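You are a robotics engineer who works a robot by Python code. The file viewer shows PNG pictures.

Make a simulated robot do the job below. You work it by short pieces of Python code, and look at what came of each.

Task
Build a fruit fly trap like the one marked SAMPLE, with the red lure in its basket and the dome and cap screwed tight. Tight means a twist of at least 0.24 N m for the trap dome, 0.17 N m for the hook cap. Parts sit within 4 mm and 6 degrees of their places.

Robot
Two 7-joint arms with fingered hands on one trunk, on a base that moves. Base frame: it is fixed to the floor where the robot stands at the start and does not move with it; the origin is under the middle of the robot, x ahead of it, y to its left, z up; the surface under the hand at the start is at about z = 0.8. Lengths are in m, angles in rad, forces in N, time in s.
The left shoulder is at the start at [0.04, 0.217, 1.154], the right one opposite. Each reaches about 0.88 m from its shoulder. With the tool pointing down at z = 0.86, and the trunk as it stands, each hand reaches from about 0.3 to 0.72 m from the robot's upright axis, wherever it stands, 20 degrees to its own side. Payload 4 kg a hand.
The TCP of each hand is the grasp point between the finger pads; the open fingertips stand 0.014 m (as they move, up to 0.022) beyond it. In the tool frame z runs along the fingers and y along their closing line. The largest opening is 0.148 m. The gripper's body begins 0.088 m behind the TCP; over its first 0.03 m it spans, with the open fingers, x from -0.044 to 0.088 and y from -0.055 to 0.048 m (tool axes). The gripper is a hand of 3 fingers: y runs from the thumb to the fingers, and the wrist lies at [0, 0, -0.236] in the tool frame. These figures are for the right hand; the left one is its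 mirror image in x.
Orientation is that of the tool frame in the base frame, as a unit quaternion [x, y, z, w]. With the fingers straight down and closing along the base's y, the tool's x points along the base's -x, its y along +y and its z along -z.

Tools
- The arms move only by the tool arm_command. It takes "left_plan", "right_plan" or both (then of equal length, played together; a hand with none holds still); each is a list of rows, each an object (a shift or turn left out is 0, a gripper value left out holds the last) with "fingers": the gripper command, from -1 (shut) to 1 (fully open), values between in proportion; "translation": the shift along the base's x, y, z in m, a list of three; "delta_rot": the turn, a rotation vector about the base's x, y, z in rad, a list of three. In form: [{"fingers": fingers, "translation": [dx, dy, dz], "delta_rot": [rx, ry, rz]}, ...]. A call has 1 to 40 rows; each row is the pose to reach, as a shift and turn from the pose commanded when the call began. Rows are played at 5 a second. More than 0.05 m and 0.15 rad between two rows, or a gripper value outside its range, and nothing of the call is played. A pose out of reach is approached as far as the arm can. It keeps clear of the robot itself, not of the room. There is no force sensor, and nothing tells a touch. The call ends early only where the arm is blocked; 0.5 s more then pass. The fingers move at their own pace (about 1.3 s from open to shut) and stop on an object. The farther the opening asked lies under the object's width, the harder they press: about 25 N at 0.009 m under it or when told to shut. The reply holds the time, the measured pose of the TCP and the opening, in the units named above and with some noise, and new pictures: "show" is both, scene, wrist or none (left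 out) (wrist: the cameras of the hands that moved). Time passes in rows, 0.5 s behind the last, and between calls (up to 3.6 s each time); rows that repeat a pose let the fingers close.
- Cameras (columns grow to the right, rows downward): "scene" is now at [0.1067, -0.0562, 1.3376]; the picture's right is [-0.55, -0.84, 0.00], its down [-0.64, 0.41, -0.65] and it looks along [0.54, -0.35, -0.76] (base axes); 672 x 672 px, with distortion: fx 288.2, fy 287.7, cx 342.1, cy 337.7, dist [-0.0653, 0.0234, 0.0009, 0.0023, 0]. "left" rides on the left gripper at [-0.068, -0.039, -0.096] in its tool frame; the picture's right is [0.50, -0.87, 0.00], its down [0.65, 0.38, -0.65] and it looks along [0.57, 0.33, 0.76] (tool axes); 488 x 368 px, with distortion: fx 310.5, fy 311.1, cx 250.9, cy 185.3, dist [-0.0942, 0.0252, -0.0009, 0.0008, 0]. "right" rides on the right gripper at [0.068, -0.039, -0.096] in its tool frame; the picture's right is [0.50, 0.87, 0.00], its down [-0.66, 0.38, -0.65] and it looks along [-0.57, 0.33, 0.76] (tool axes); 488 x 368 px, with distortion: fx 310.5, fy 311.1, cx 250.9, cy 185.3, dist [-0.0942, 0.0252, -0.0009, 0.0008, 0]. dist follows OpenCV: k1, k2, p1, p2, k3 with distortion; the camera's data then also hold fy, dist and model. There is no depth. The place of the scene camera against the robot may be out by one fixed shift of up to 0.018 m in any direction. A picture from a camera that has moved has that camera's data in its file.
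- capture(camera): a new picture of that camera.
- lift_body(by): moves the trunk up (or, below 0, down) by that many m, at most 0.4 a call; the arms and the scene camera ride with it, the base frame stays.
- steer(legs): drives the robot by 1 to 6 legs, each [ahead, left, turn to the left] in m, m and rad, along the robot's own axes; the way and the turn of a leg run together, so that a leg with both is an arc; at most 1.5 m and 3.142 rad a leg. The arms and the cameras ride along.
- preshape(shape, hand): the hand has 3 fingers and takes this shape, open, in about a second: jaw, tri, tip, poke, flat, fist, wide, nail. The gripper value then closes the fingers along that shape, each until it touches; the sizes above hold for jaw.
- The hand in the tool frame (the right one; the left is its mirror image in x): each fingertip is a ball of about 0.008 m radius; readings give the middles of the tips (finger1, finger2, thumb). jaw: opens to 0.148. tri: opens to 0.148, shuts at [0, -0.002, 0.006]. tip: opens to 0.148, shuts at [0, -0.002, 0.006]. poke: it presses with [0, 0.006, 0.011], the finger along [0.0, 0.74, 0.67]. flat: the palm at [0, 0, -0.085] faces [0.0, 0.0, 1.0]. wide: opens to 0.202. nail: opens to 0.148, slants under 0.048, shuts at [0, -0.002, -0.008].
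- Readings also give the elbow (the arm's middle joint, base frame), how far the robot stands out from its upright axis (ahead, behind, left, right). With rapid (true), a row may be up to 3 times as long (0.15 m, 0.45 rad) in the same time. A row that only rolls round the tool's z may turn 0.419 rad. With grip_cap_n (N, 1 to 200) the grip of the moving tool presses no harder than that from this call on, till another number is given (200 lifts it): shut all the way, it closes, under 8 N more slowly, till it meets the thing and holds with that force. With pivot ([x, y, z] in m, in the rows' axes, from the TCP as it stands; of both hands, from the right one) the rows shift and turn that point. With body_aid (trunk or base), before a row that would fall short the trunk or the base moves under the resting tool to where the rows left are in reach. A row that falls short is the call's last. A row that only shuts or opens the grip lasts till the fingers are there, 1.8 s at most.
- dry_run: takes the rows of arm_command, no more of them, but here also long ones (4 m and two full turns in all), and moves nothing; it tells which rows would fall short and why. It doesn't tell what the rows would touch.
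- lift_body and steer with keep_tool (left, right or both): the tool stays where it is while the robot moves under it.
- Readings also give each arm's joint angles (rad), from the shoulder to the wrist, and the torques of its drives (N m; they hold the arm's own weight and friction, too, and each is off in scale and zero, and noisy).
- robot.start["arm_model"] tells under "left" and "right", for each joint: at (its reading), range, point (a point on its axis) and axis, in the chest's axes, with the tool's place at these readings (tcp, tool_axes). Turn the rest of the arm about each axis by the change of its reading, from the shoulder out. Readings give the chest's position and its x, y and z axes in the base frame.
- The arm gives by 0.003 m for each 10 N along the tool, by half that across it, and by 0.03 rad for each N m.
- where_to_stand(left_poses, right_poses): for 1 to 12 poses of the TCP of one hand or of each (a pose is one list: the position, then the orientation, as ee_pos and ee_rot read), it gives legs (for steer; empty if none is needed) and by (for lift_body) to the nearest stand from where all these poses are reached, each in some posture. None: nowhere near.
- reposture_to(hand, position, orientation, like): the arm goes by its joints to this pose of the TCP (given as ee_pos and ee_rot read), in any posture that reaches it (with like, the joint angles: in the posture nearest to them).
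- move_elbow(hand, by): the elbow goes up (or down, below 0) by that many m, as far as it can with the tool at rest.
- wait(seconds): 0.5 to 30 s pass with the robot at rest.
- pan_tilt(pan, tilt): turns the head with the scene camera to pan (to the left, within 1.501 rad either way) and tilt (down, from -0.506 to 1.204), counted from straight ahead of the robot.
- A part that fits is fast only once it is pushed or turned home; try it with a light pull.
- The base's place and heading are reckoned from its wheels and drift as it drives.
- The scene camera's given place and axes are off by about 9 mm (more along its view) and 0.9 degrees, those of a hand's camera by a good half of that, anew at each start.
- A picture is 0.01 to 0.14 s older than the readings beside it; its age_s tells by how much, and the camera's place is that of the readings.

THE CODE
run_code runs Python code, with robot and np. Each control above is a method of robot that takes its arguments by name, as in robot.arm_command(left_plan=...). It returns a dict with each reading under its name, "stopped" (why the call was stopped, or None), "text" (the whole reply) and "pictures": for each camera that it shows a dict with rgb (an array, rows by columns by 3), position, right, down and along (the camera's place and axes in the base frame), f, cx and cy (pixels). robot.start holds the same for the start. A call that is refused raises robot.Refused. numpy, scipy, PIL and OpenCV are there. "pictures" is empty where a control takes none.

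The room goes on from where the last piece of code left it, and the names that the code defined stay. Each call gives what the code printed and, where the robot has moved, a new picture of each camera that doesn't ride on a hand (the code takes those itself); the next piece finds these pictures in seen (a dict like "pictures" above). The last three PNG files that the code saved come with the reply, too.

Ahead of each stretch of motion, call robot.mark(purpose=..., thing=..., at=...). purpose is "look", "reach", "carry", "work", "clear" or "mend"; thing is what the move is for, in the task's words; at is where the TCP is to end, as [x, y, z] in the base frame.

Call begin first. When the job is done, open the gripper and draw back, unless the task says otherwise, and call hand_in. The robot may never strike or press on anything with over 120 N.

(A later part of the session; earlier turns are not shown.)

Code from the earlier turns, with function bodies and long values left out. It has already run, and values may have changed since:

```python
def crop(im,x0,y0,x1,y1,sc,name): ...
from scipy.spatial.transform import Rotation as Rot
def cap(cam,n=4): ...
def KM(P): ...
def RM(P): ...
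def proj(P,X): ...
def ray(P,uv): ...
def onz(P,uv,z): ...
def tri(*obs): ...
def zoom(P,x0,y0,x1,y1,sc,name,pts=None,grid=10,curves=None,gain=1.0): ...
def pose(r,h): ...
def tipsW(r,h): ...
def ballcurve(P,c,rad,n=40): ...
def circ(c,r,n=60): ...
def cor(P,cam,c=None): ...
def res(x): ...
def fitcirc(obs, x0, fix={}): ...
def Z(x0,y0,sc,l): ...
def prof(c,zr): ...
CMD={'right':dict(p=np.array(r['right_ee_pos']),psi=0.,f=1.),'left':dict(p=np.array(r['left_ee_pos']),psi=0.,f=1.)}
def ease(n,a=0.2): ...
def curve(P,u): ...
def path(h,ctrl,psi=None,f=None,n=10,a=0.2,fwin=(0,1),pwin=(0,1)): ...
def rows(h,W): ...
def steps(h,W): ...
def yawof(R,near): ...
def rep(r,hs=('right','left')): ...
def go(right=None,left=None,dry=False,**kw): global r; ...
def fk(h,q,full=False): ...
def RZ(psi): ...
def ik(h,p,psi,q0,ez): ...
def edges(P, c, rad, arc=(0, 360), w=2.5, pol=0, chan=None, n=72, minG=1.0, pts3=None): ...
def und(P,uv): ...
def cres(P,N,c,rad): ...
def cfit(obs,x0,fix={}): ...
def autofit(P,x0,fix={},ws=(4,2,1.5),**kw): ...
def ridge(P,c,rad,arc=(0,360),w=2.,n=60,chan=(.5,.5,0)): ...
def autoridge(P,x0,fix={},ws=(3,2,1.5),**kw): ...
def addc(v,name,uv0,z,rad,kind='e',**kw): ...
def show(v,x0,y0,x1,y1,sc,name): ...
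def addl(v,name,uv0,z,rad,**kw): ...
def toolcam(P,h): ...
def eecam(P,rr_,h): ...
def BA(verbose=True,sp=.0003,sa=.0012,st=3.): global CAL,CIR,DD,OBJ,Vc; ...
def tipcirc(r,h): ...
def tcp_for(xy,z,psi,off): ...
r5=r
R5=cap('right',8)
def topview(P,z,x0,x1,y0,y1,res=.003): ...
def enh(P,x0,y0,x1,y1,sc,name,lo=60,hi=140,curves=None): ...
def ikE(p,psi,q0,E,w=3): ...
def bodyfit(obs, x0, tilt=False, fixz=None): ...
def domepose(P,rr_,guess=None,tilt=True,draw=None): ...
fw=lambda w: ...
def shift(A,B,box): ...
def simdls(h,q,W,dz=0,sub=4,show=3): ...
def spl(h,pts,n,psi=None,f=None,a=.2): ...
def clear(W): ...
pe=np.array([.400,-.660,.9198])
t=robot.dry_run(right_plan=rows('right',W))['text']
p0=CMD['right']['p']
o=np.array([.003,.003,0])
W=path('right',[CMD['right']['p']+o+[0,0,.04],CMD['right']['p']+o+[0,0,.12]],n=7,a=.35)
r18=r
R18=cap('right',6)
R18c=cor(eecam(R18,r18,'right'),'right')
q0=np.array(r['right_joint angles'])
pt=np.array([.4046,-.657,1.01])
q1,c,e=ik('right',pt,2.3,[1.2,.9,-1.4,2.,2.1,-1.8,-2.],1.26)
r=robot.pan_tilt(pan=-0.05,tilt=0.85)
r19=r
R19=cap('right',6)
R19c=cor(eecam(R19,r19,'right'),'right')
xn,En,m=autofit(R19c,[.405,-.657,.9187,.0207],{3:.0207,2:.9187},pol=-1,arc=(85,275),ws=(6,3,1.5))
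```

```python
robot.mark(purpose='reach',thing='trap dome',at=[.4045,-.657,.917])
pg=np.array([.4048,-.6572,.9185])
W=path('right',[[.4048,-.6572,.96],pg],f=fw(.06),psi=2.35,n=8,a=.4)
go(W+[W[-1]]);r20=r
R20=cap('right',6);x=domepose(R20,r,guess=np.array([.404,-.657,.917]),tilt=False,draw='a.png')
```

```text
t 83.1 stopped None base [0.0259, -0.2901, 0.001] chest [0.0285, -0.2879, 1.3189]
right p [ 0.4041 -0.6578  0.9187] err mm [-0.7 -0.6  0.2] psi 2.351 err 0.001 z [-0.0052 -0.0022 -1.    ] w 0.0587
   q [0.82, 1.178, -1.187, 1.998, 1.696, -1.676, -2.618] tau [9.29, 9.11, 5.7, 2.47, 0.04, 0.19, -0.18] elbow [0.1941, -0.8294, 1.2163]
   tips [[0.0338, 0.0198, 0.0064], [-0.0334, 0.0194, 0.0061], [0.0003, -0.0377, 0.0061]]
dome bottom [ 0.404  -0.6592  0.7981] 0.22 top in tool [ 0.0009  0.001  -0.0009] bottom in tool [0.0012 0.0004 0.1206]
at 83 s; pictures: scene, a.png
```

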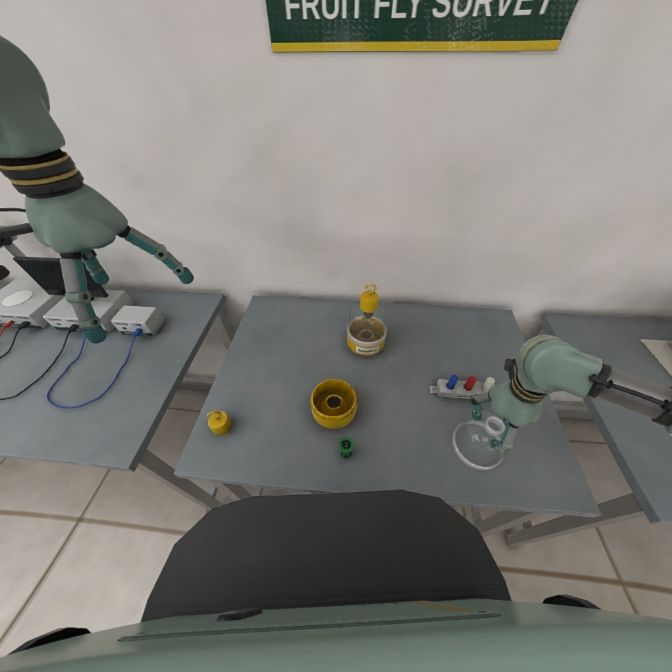

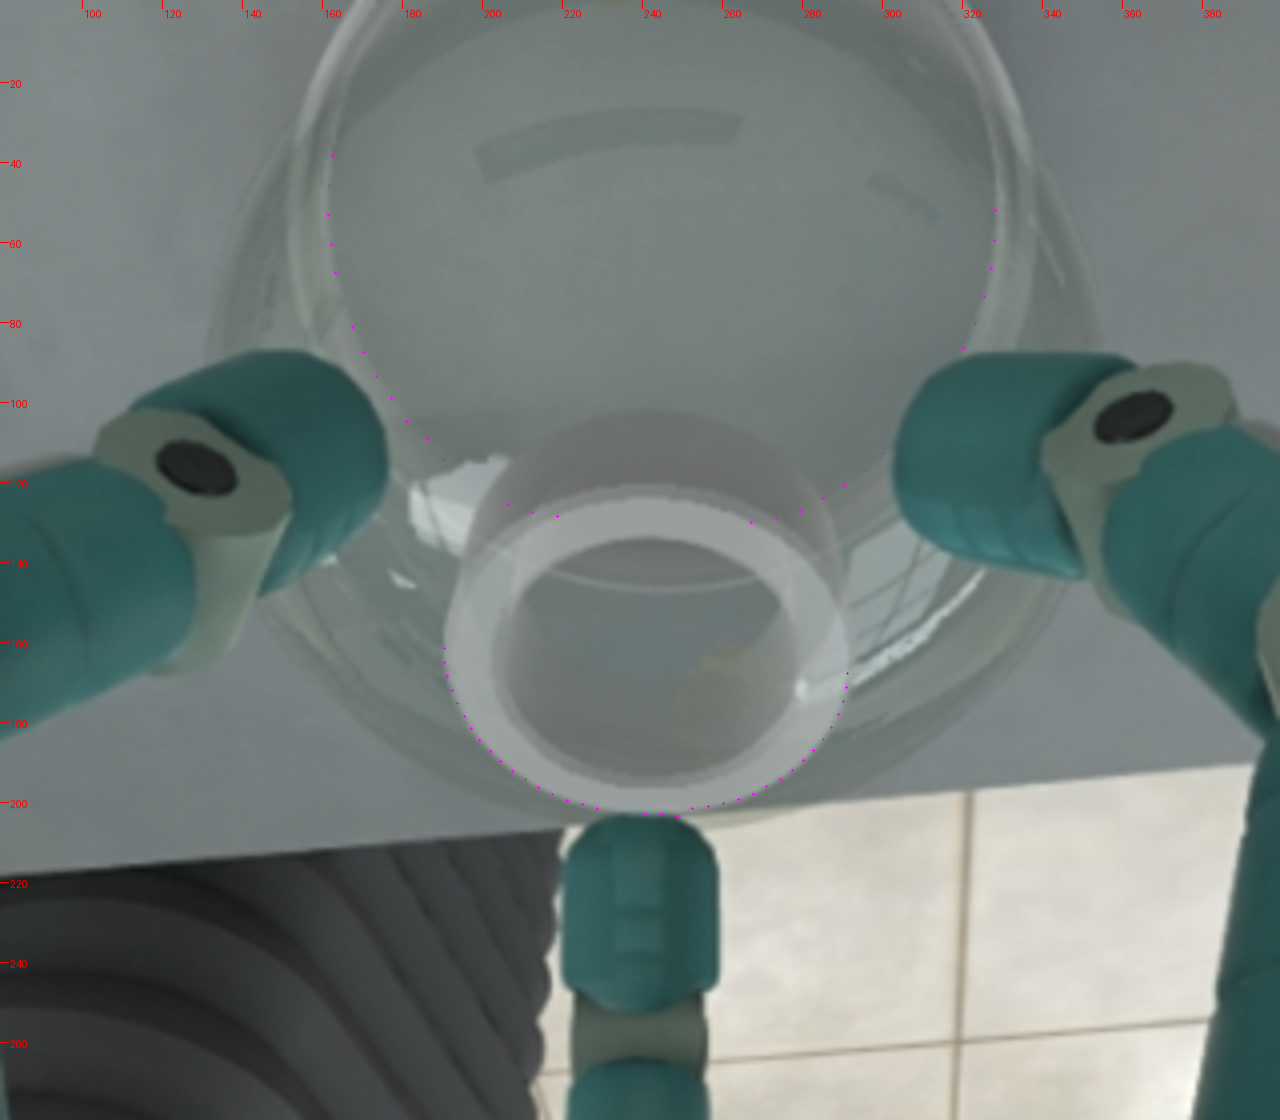

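```python
pg=np.array([.4047,-.6583,.9185])
go([(pg,2.35,fw(.05)),(pg,2.35,fw(.030)),(pg,2.35,fw(.030)),(pg,2.35,fw(.030))],grip_cap_n=10)
R21=cap('right',4);domepose(R21,r);print(tipcirc(r,'right'))
robot.mark(purpose='carry',thing='trap dome',at=[.53,-.297,.975])
W=path('right',[pg+[0,0,.012]],n=4,a=.4)
go(W+[W[-1]]);r22=r
R22=cap('right',6);domepose(R22,r,draw='a.png');print(tipcirc(r,'right'))
```

```text
t 84.5 stopped None base [0.0259, -0.2901, 0.001] chest [0.0283, -0.2877, 1.3189]
right p [ 0.4054 -0.6582  0.9184] err mm [ 0.7  0.1 -0.1] psi 2.349 err -0.001 z [-0.0042 -0.0048 -1.    ] w 0.0405
   q [0.82, 1.182, -1.187, 2.0, 1.696, -1.677, -2.616] tau [9.3, 8.42, 4.48, 2.83, 0.07, 0.16, -0.16] elbow [0.1912, -0.8333, 1.2157]
   tips [[0.0225, 0.0128, 0.0047], [-0.0226, 0.0126, 0.0049], [-0.0008, -0.0271, 0.0053]]
dome bottom [ 0.4055 -0.6574  0.7977  0.0007  0.0036] 0.13 top in tool [-0.0002 -0.0009 -0.0008] bottom in tool [-0.0006 -0.0014  0.1207]
(array([ 0.    , -0.0008]), np.float64(0.026292630056766852), array([0.0047, 0.0049, 0.0053]))
t 85.7 stopped None base [0.0259, -0.2901, 0.001] chest [0.0286, -0.288, 1.3189]
right p [ 0.4053 -0.6581  0.9301] err mm [ 0.6  0.2 -0.4] psi 2.351 err 0.001 z [-0.0052 -0.0022 -1.    ] w 0.0398
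   q [0.843, 1.194, -1.182, 2.019, 1.73, -1.7, -2.606] tau [10.37, 10.06, 5.69, 2.87, 0.04, 0.09, -0.13] elbow [0.1923, -0.835, 1.2216]
   tips [[0.0225, 0.0128, 0.0047], [-0.0228, 0.0112, 0.0047], [0.0006, -0.0269, 0.0063]]
dome bottom [ 0.4052 -0.6561  0.8092  0.0094  0.0048] 0.15 top in tool [-0.0003 -0.001  -0.0006] bottom in tool [-0.0013 -0.002   0.1209]
(array([ 0.0003, -0.0008]), np.float64(0.026055548116729787), array([0.0047, 0.0047, 0.0063]))
at 86 s; pictures: scene, a.png
```

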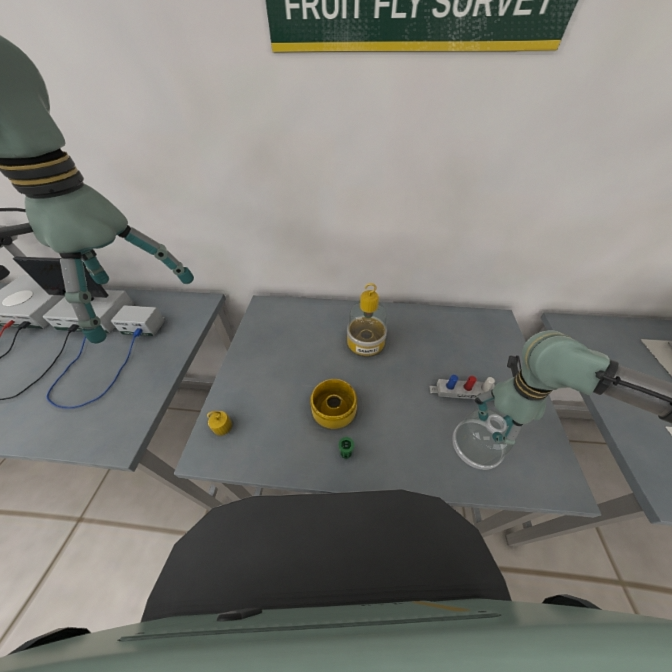

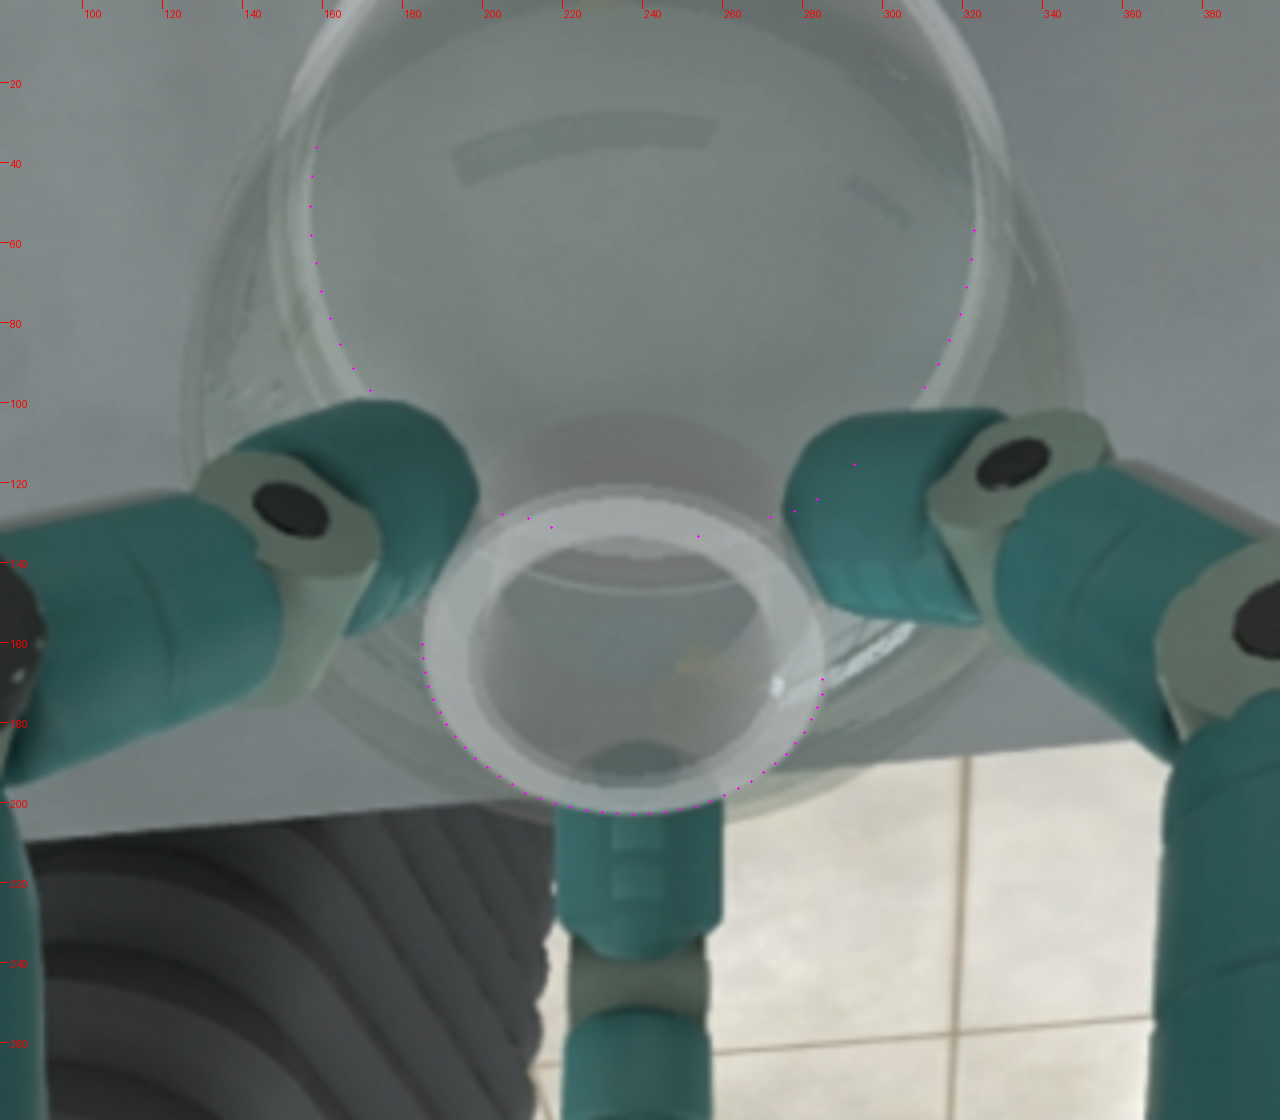

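```python
R5c=cor(eecam(R5,r5,'right'),'right')
xc,Ec,m=autoridge(R5c,[.53,-.2968,.8378,.0202],{3:.0202},ws=(4,2,1.5));print(xc,m)
xr,Er,m=autofit(R5c,[.53,-.2968,.8607,.0572],{2:.8607},pol=-1,chan=(.5,.5,-1),arc=(120,240),ws=(3,1.5));print(xr,m)
print(autoridge(R5c,[.53,-.2968,.8378,.0202],{2:.8378},ws=(4,2,1.5))[0])
B=np.array([.530,-.2968]);offD=np.array([-.0008,-.0015]);pe=tcp_for(B,.994,2.9,offD)
WR=path('right',[[.405,-.657,1.0],[.43,-.56,1.03],[pe[0],pe[1]-.03,1.025],pe],psi=2.9,n=20,a=.3)
for w in WR[::2]:print(w[0],np.linalg.norm(w[0][:2]-B).round(3),np.linalg.norm(w[0][:2]-[.57,-.63]).round(3))
simdls('right',r['right_joint angles'],WR,0,show=10)
WL=path('left',[[.489,.006,1.09]],f=fw(.09),n=20,a=.3)
go(WR,WL,dry=True)
zoom(R5c,130,0,350,170,5,'a.png',curves=[Ec,Er],gain=1.3)
```

```text
[ 0.5317 -0.2985  0.8309  0.0202] 0.09
[ 0.5296 -0.2964  0.8607  0.0575] 0.02
[ 0.5299 -0.2968  0.8378  0.0195]
[ 0.4047 -0.6582  0.9321] 0.383 0.168
[ 0.4052 -0.6564  0.9447] 0.381 0.167
[ 0.4087 -0.6445  0.9667] 0.368 0.162
[ 0.4204 -0.6088  0.991 ] 0.331 0.151
[ 0.4408 -0.551   1.0077] 0.269 0.151
[ 0.4675 -0.4788  1.0158] 0.192 0.183
[ 0.4961 -0.4026  1.0159] 0.111 0.239
[ 0.5193 -0.3388  1.0089] 0.043 0.296
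[ 0.5288 -0.3081  1.0002] 0.011 0.324
[ 0.5304 -0.2992  0.9947] 0.002 0.333
[ 0.45 -0.52  1.01] 2.62 [ 1.18  0.84 -1.28  2.03  2.03 -2.06 -2.36] [ 0.31 -0.76  1.23]
[ 0.53 -0.3   0.99] 2.9 [ 1.22  0.2  -1.32  1.49  1.94 -2.12 -2.53] [ 0.41 -0.55  1.2 ]
right (np.float64(0.041044652926574596), np.float64(0.03928571428571459))
left (np.float64(0.012409396127326382), np.float64(0.0))
every row is in reach
left fingertips at the last pose, as now bent (base frame): [[0.405, 0.011, 1.086], [0.523, -0.068, 1.086], [0.533, 0.073, 1.086]]
right fingertips at the last pose, as now bent (base frame): [[0.549, -0.316, 0.989], [0.505, -0.305, 0.989], [0.537, -0.272, 0.988]]
at 86 s; pictures: scene, a.png
```

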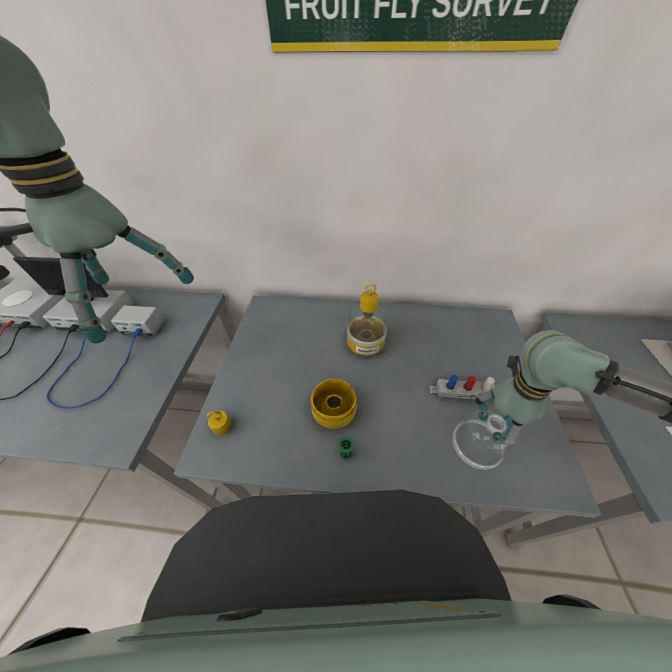

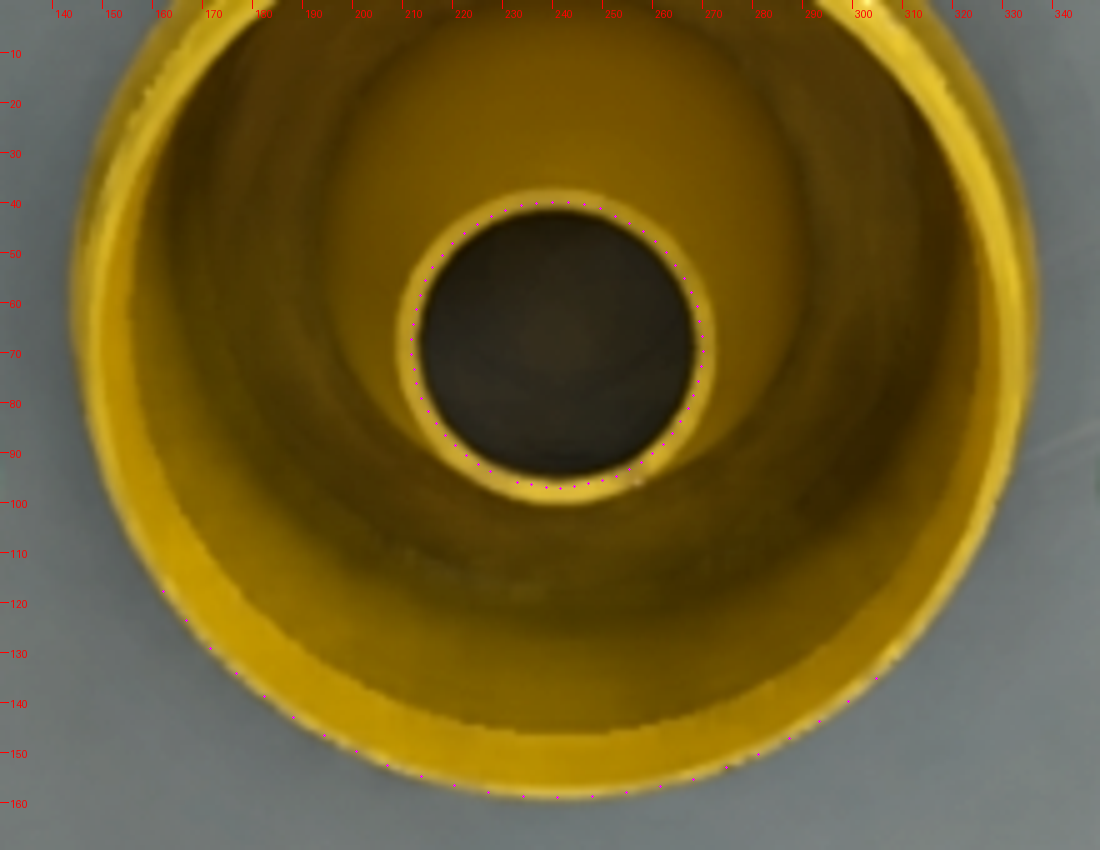

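```python
B=np.array([.5299,-.2967]);pe=tcp_for(B,.994,3.15,offD)
WR=path('right',[[.405,-.657,1.0],[.43,-.56,1.03],[pe[0],pe[1]-.03,1.025],pe],psi=3.15,n=21,a=.3)
WL=path('left',[[.489,.006,1.09]],f=fw(.09),n=21,a=.3)
robot.mark(purpose='carry',thing='trap dome',at=[float(pe[0]),float(pe[1]),.975])
go(WR+[WR[-1]],WL+[WL[-1]]);r23=r
S23=cap('scene',8);R23=cap('right',8);L23=cap('left',8)
zoom(R23,110,0,370,220,5,'a.png',grid=20,gain=1.2);zoom(L23,130,160,260,368,6,'b.png');zoom(S23,295,335,375,440,10,'c.png')
```

```text
t 91.4 stopped None base [0.0259, -0.2901, 0.001] chest [0.0307, -0.2864, 1.3195]
right p [ 0.53   -0.2996  0.994 ] err mm [-0.7 -1.4  0. ] psi 3.146 err -0.004 z [ 0.006  0.002 -1.   ] w 0.04
   q [1.225, 0.213, -1.328, 1.527, 1.941, -2.117, -2.745] tau [19.07, 0.25, 5.74, 3.0, 0.01, 0.18, -0.11] elbow [0.4102, -0.5505, 1.2051]
   tips [[0.0225, 0.0128, 0.0047], [-0.0218, 0.0112, 0.0049], [0.0004, -0.0271, 0.0047]]
left p [0.4872 0.006  1.0918] err mm [-1.8  0.   1.8] psi 2.547 err -0.003 z [-0.005  -0.0027 -1.    ] w 0.0905
   q [1.592, 0.974, -1.562, 1.922, -2.178, 1.937, 1.297] tau [14.5, -0.51, 5.82, -0.82, 0.01, 0.05, 0.04] elbow [0.2967, 0.2139, 1.324]
   tips [[-0.0463, 0.0259, 0.0059], [0.0466, 0.0261, 0.0056], [0.0003, -0.0531, 0.0059]]
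at 91 s; pictures: scene, a.png, b.png, c.png
```

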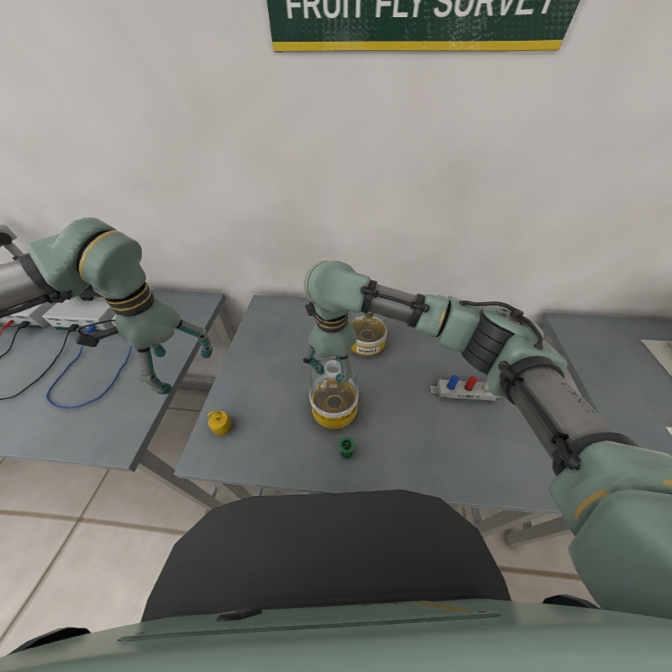

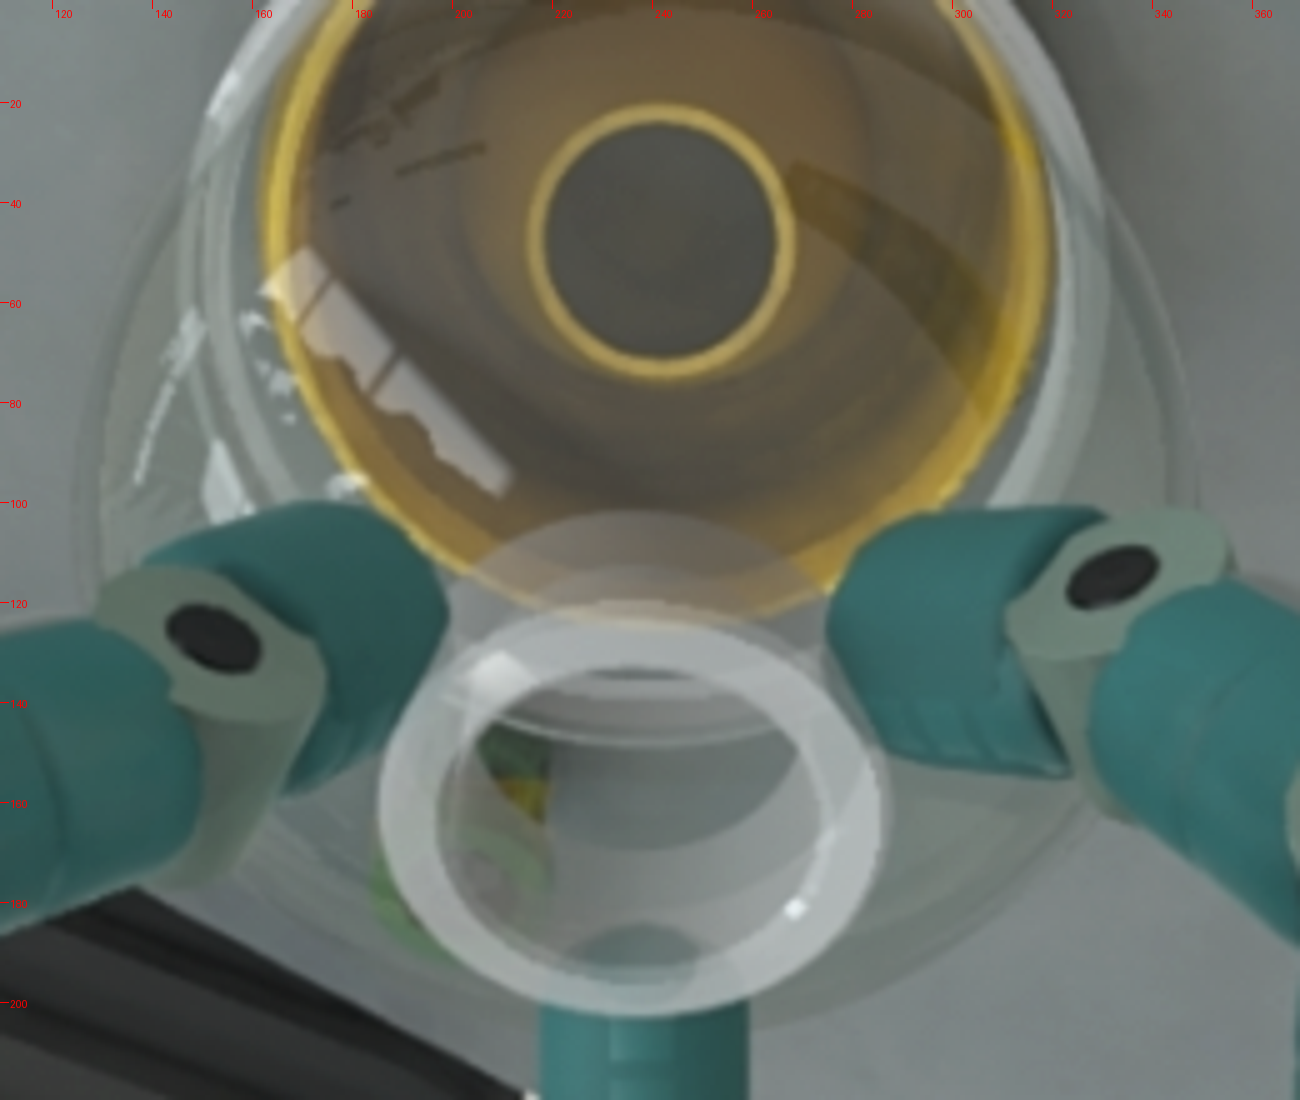

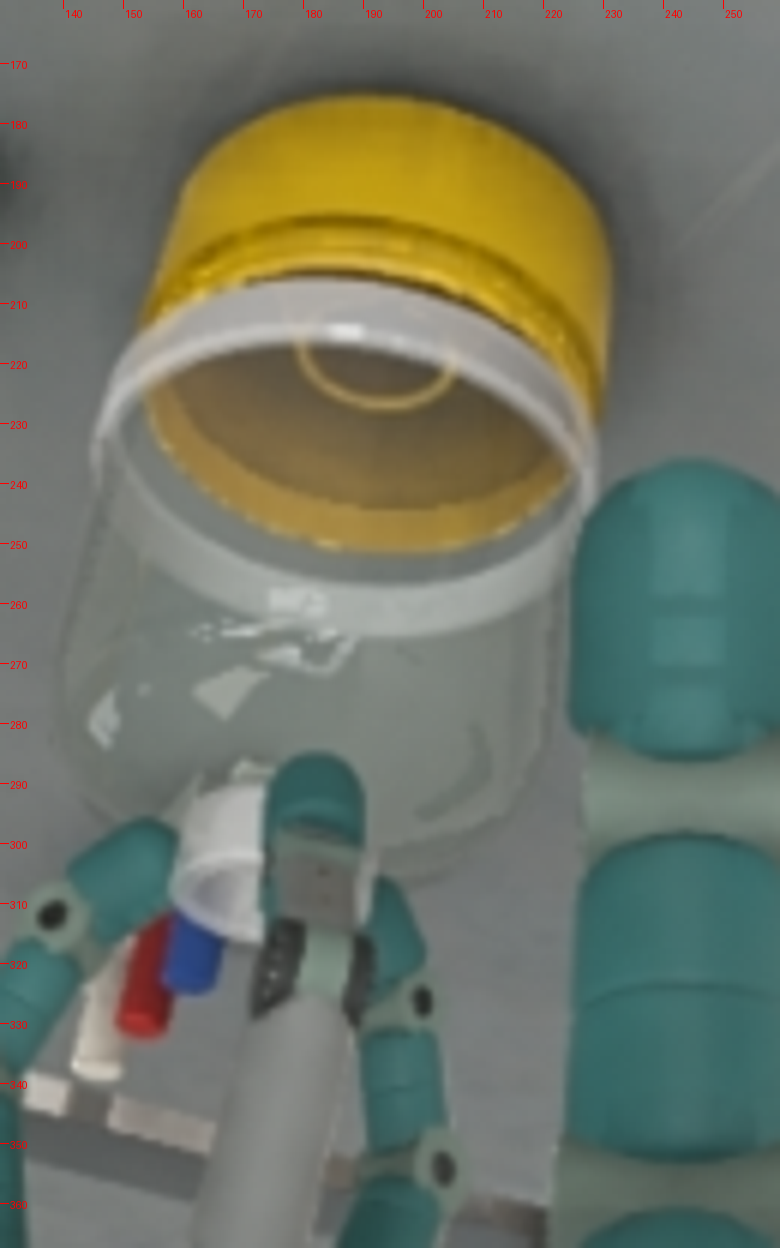

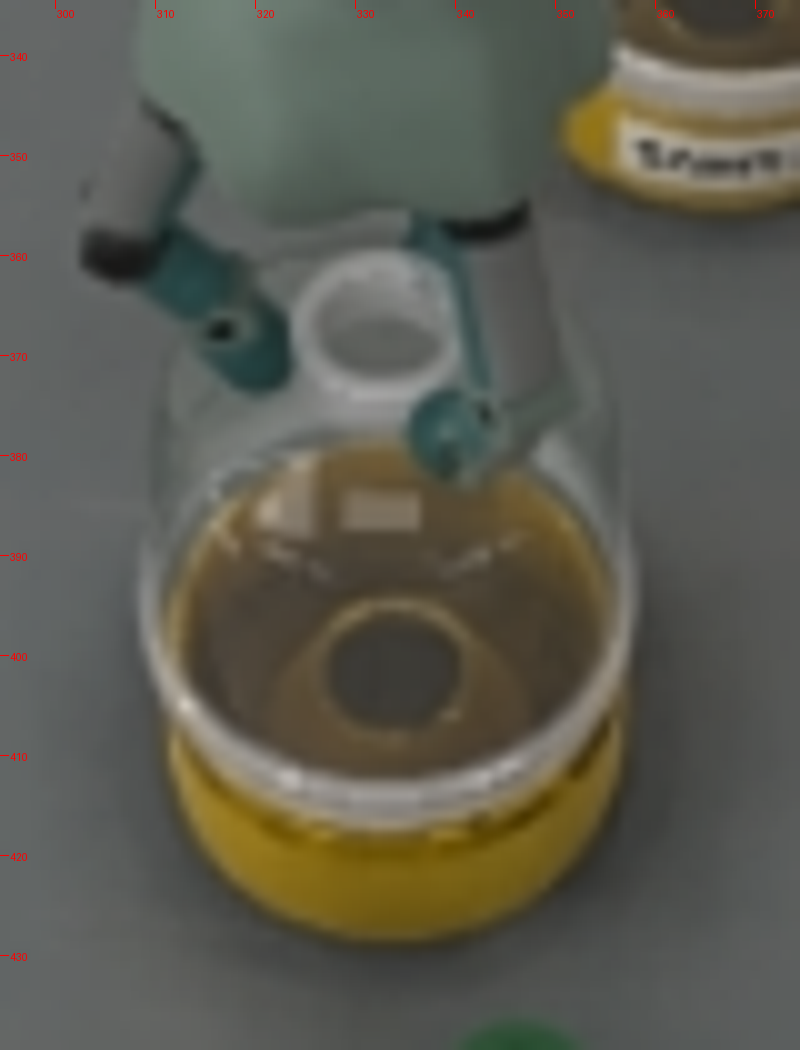

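```python
R23c=cor(eecam(R23,r23,'right'),'right');L23c=cor(eecam(L23,r23,'left'),'left');S23c=cor(S23,'scene')
YB=(.5,.5,-1)
xc,Ec,m=autoridge(R23c,[.53,-.2968,.8378,.0202],{2:.8378},ws=(4,2,1.5));print('R cone',xc,m)
xr,Er,m=autofit(R23c,[xc[0],xc[1],.8607,.0575],{2:.8607,3:.0575},pol=-1,chan=YB,arc=(115,245),ws=(3,1.5));print('R rim',xr,m)
x=domepose(R23,r23)
def keep(E,fn): return np.array([e for e in E if fn(*e)])
Ed=edges(R23c,x[:3],.0588,arc=(50,310),w=2,pol=1,chan=(0,0,1),n=144,minG=1);Ed=keep(Ed,lambda u,v:(v<96 and (u<200 or v>52)) or (222<u<250))
print('R ring',cfit([(R23c,Ed)],list(x[:3])+[.0588],{3:.0588}),cfit([(R23c,Ed)],list(x[:3])+[.0588],{3:.0588,2:.873}))
xl,El,m=autofit(L23c,[.53,-.2968,.8607,.0575],{2:.8607,3:.0575},pol=-1,chan=YB,arc=(110,250),ws=(3,1.5));print('L rim',xl,m)
xl2,El2,m=autofit(L23c,[xl[0],xl[1],.873,.0588],{2:.873,3:.0588},pol=1,chan=(0,0,1),arc=(115,245),ws=(2,1.5));print('L ring',xl2,m)
xl3,El3,m=autoridge(L23c,[xl[0],xl[1],.8378,.0202],{2:.8378,3:.0202},arc=(110,250),ws=(2,1.5));print('L cone',xl3,m)
zoom(R23c,140,0,340,150,6,'a.png',curves=[Ec,Er,Ed],gain=1.2);zoom(L23c,135,170,240,275,10,'b.png',curves=[El,El2,El3])
```

```text
R cone [ 0.5299 -0.2972  0.8378  0.02  ] 0.1
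R rim [ 0.5298 -0.297   0.8607  0.0575] 0.13
dome bottom [ 0.5283 -0.2966  0.873   0.0159  0.0133] 0.15 top in tool [-0.0001 -0.0011 -0.0005] bottom in tool [-0.0024 -0.0028  0.121 ]
R ring (array([ 0.5279, -0.2965,  0.8732,  0.0588]), 0.16, 46) (array([ 0.5278, -0.2965,  0.873 ,  0.0588]), 0.18, 46)
L rim [ 0.5297 -0.2941  0.8607  0.0575] 0.1
L ring [ 0.5277 -0.2925  0.873   0.0588] 0.1
L cone [ 0.5297 -0.295   0.8378  0.0202] 0.02
at 91 s; pictures: a.png, b.png
```

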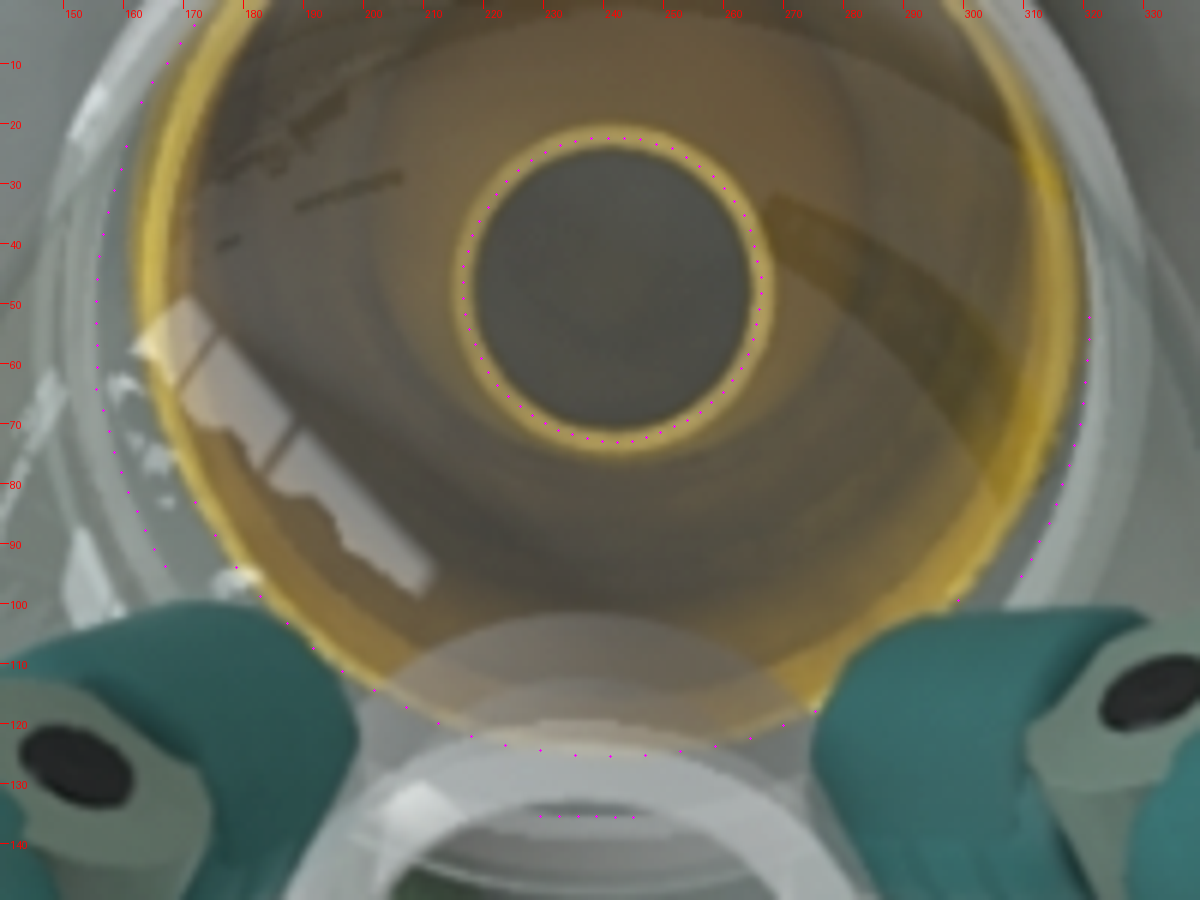

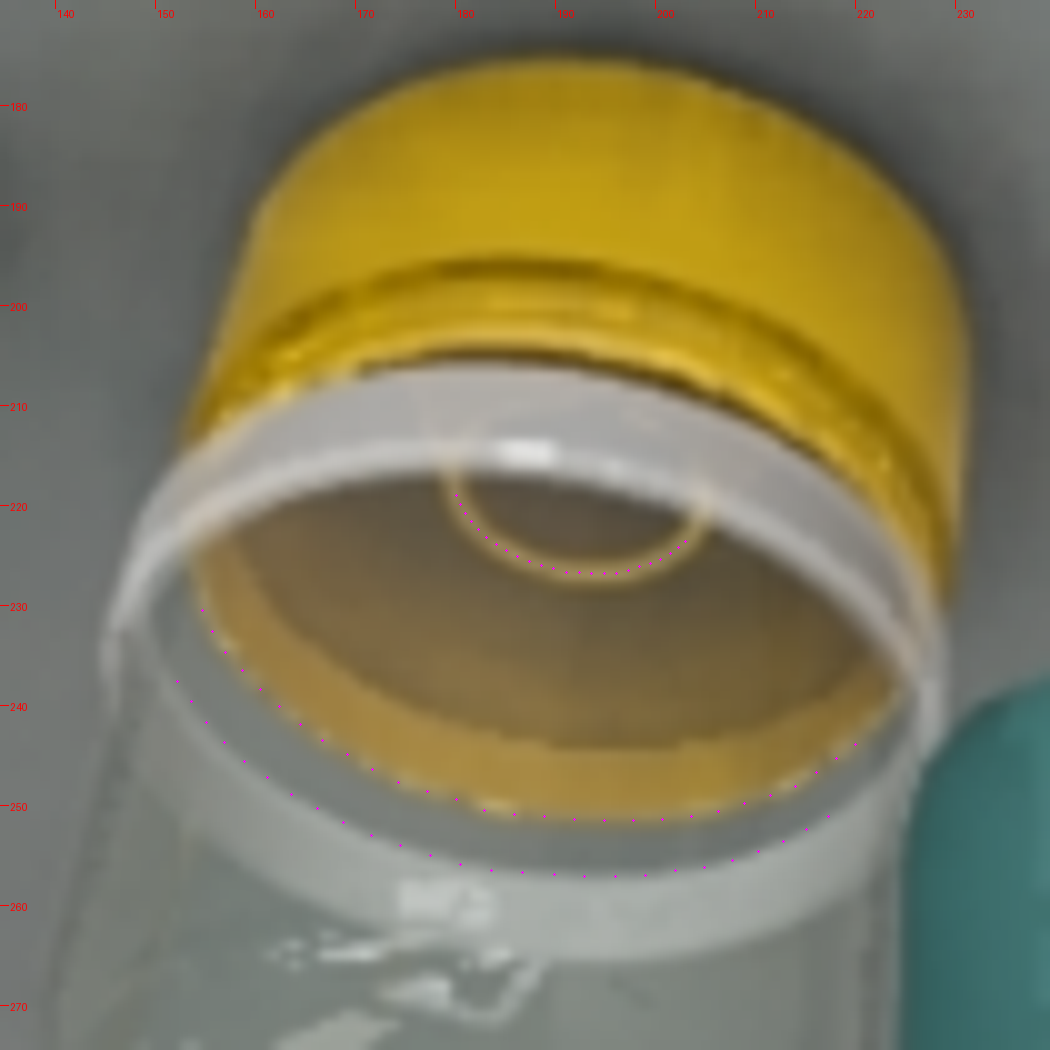

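```python
p0=CMD['right']['p'].copy();f0=CMD['right']['f'];ps=3.15
d=np.array([.0019,-.0005,0])
W=[(p0+d*.7+[0,0,-.003],ps,f0),(p0+d+[0,0,-.007],ps,f0),(p0+d+[0,0,-.011],ps,f0),(p0+d+[0,0,-.014],ps,f0),(p0+d+[0,0,-.017],ps,f0),(p0+d+[-.0005,.0005,-.020],ps,f0),(p0+d+[-.001,.001,-.023],ps,f0),(p0+d+[-.0013,.0013,-.025],ps,f0)]
go(W+[W[-1]]);r24=r
def look(tag,draw=True):
    global Rk,Lk,Rkc,Lkc
    Rk=cap('right',6);Lk=cap('left',6);Rkc=cor(eecam(Rk,r,'right'),'right');Lkc=cor(eecam(Lk,r,'left'),'left');SN[tag]=(r,Rk,Lk)
    xc,Ec,m=autoridge(Rkc,[.53,-.2968,.8378,.0202],{2:.8378},ws=(4,2,1.5));print('R cone',xc,m)
    p,R=pose(r,'right');g=p+R@np.r_[tipcirc(r,'right')[0],0]
    a,En,m=autofit(Rkc,[g[0],g[1],g[2],.0207],{3:.0207,2:g[2]},pol=-1,arc=(85,275),ws=(6,4,2.5))
    a,En,m=autofit(Rkc,a,{3:.0207},pol=-1,arc=(85,275),ws=(2.5,1.5));print('neck',a,m,'in tool',R.T@(a[:3]-p))
    if draw:
        zoom(Rkc,110,0,370,220,5,'a.png',grid=20,gain=1.2,curves=[En]);zoom(Lkc,135,165,240,320,8,'b.png')
SN={}
look(24)
```

```text
t 93.5 stopped None base [0.0259, -0.2901, 0.001] chest [0.0299, -0.2864, 1.3194]
right p [ 0.5323 -0.2973  0.9748] err mm [1.  0.1 5.8] psi 3.146 err -0.004 z [ 0.006  0.002 -1.   ] w 0.0414
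   q [1.183, 0.199, -1.319, 1.491, 1.883, -2.093, -2.789] tau [13.13, 1.1, 2.75, 1.82, -0.19, 0.29, -0.1] elbow [0.4052, -0.5492, 1.1898]
   tips [[0.0223, 0.0116, 0.0051], [-0.0221, 0.0106, 0.0038], [-0.0001, -0.0274, 0.005]]
R cone [ 0.5322 -0.2951  0.8378  0.0199] 0.1
neck [ 0.5313 -0.2957  0.9752  0.0207] 0.1 in tool [-0.0009 -0.0017 -0.0004]
at 94 s; pictures: scene, a.png, b.png
```

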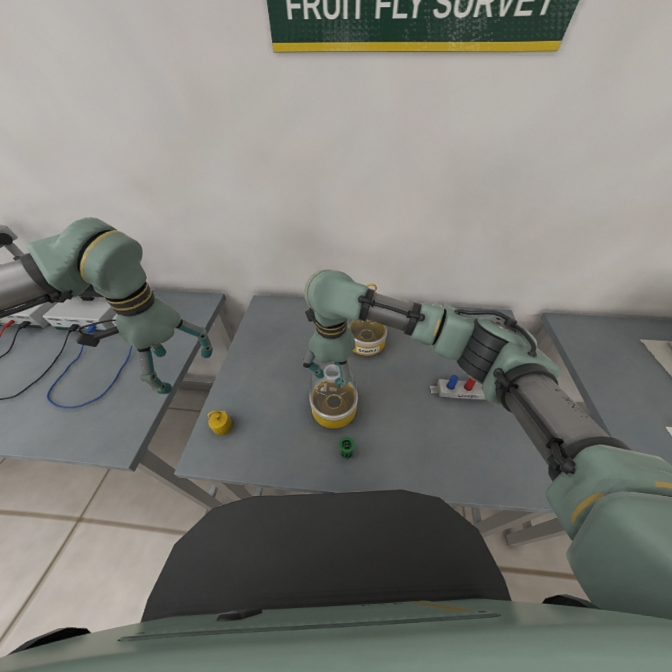

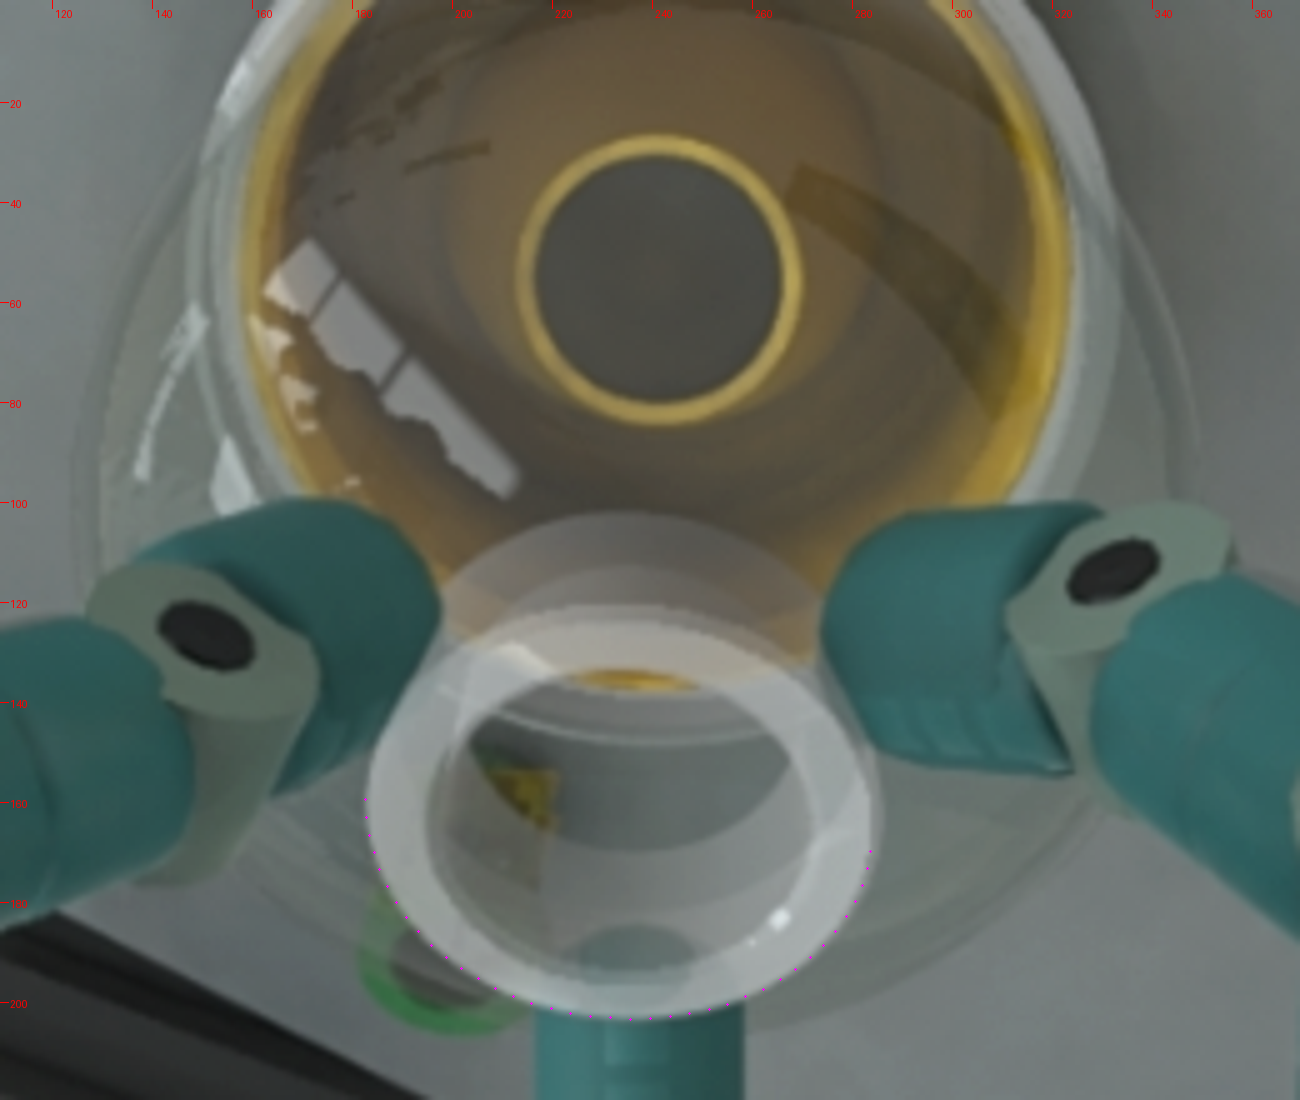

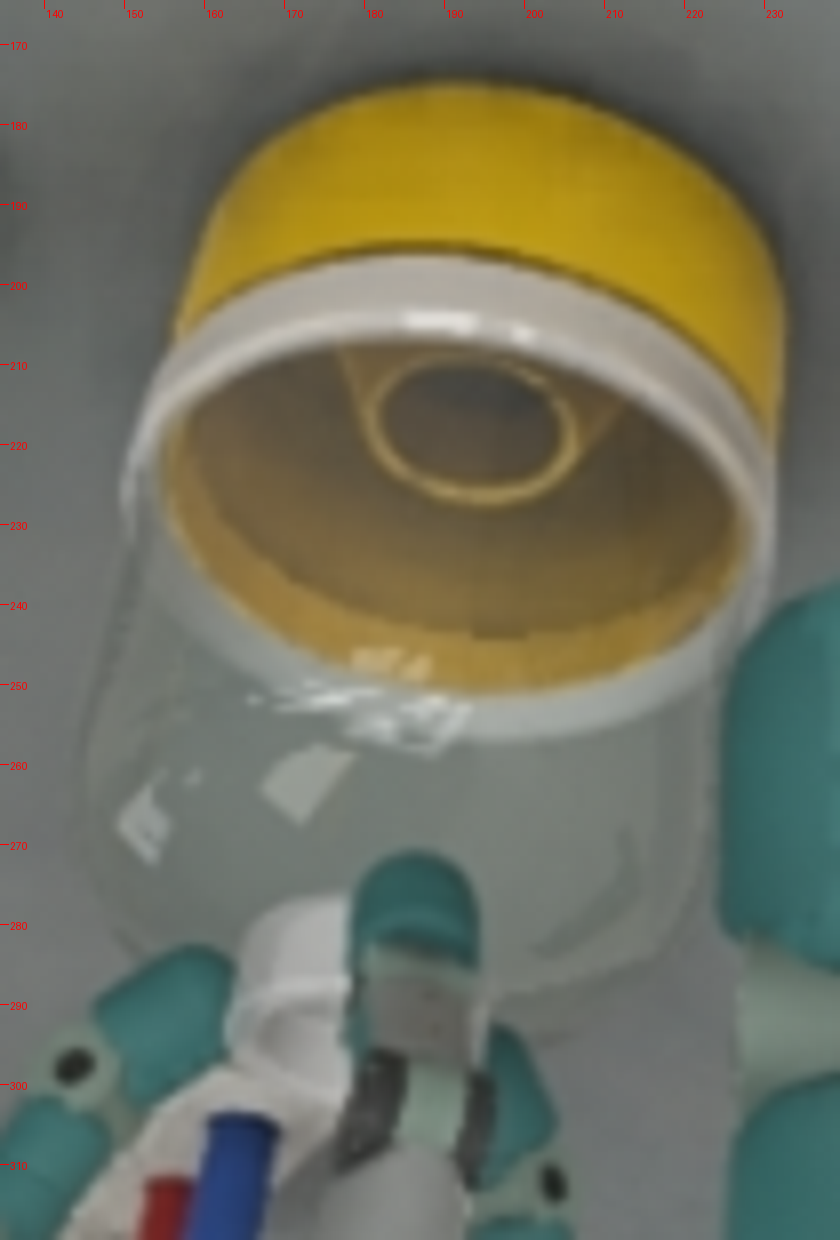

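```python
AX=np.array([.5310,-.2960]);offD=np.array([-.0004,-.0012])
def screw(h,AX,off,dpsi,dz,n,f=None,a=.12):
    c=CMD[h];u=ease(n,a);d0=c['p']-tcp_for(AX,c['p'][2],c['psi'],off);f=c['f'] if f is None else f
    return [(tcp_for(AX,c['p'][2]+dz*x,c['psi']+dpsi*x,off)+d0*max(0,1-4*x),c['psi']+dpsi*x,f) for x in u]
robot.mark(purpose='work',thing='trap dome',at=[.531,-.296,.969])
W=screw('right',AX,offD,-3.0,-.002,24);print(steps('right',W))
go(W);look(25)
```

```text
(np.float64(0.00020323087133108843), np.float64(0.1420118343195269))
t 98.6 stopped None base [0.0259, -0.2901, 0.001] chest [0.0301, -0.2856, 1.3224]
right p [ 0.5323 -0.2948  0.9721] err mm [1.9 0.1 5.1] psi 0.156 err 0.006 z [-0.0002  0.002  -1.    ] w 0.0407
   q [1.375, 0.209, -1.637, 1.477, 1.923, -1.737, 0.087] tau [12.75, 0.99, 1.69, 1.06, 0.02, 0.18, -0.08] elbow [0.4178, -0.5515, 1.2512]
   tips [[0.0219, 0.0132, 0.0049], [-0.0232, 0.0113, 0.0051], [0.0, -0.0269, 0.0052]]
R cone [ 0.5333 -0.2962  0.8378  0.0198] 0.11
neck [ 0.5338 -0.2949  0.9717  0.0207] 0.2 in tool [-0.0015 -0.0003  0.0004]
at 99 s; pictures: scene, a.png, b.png
```

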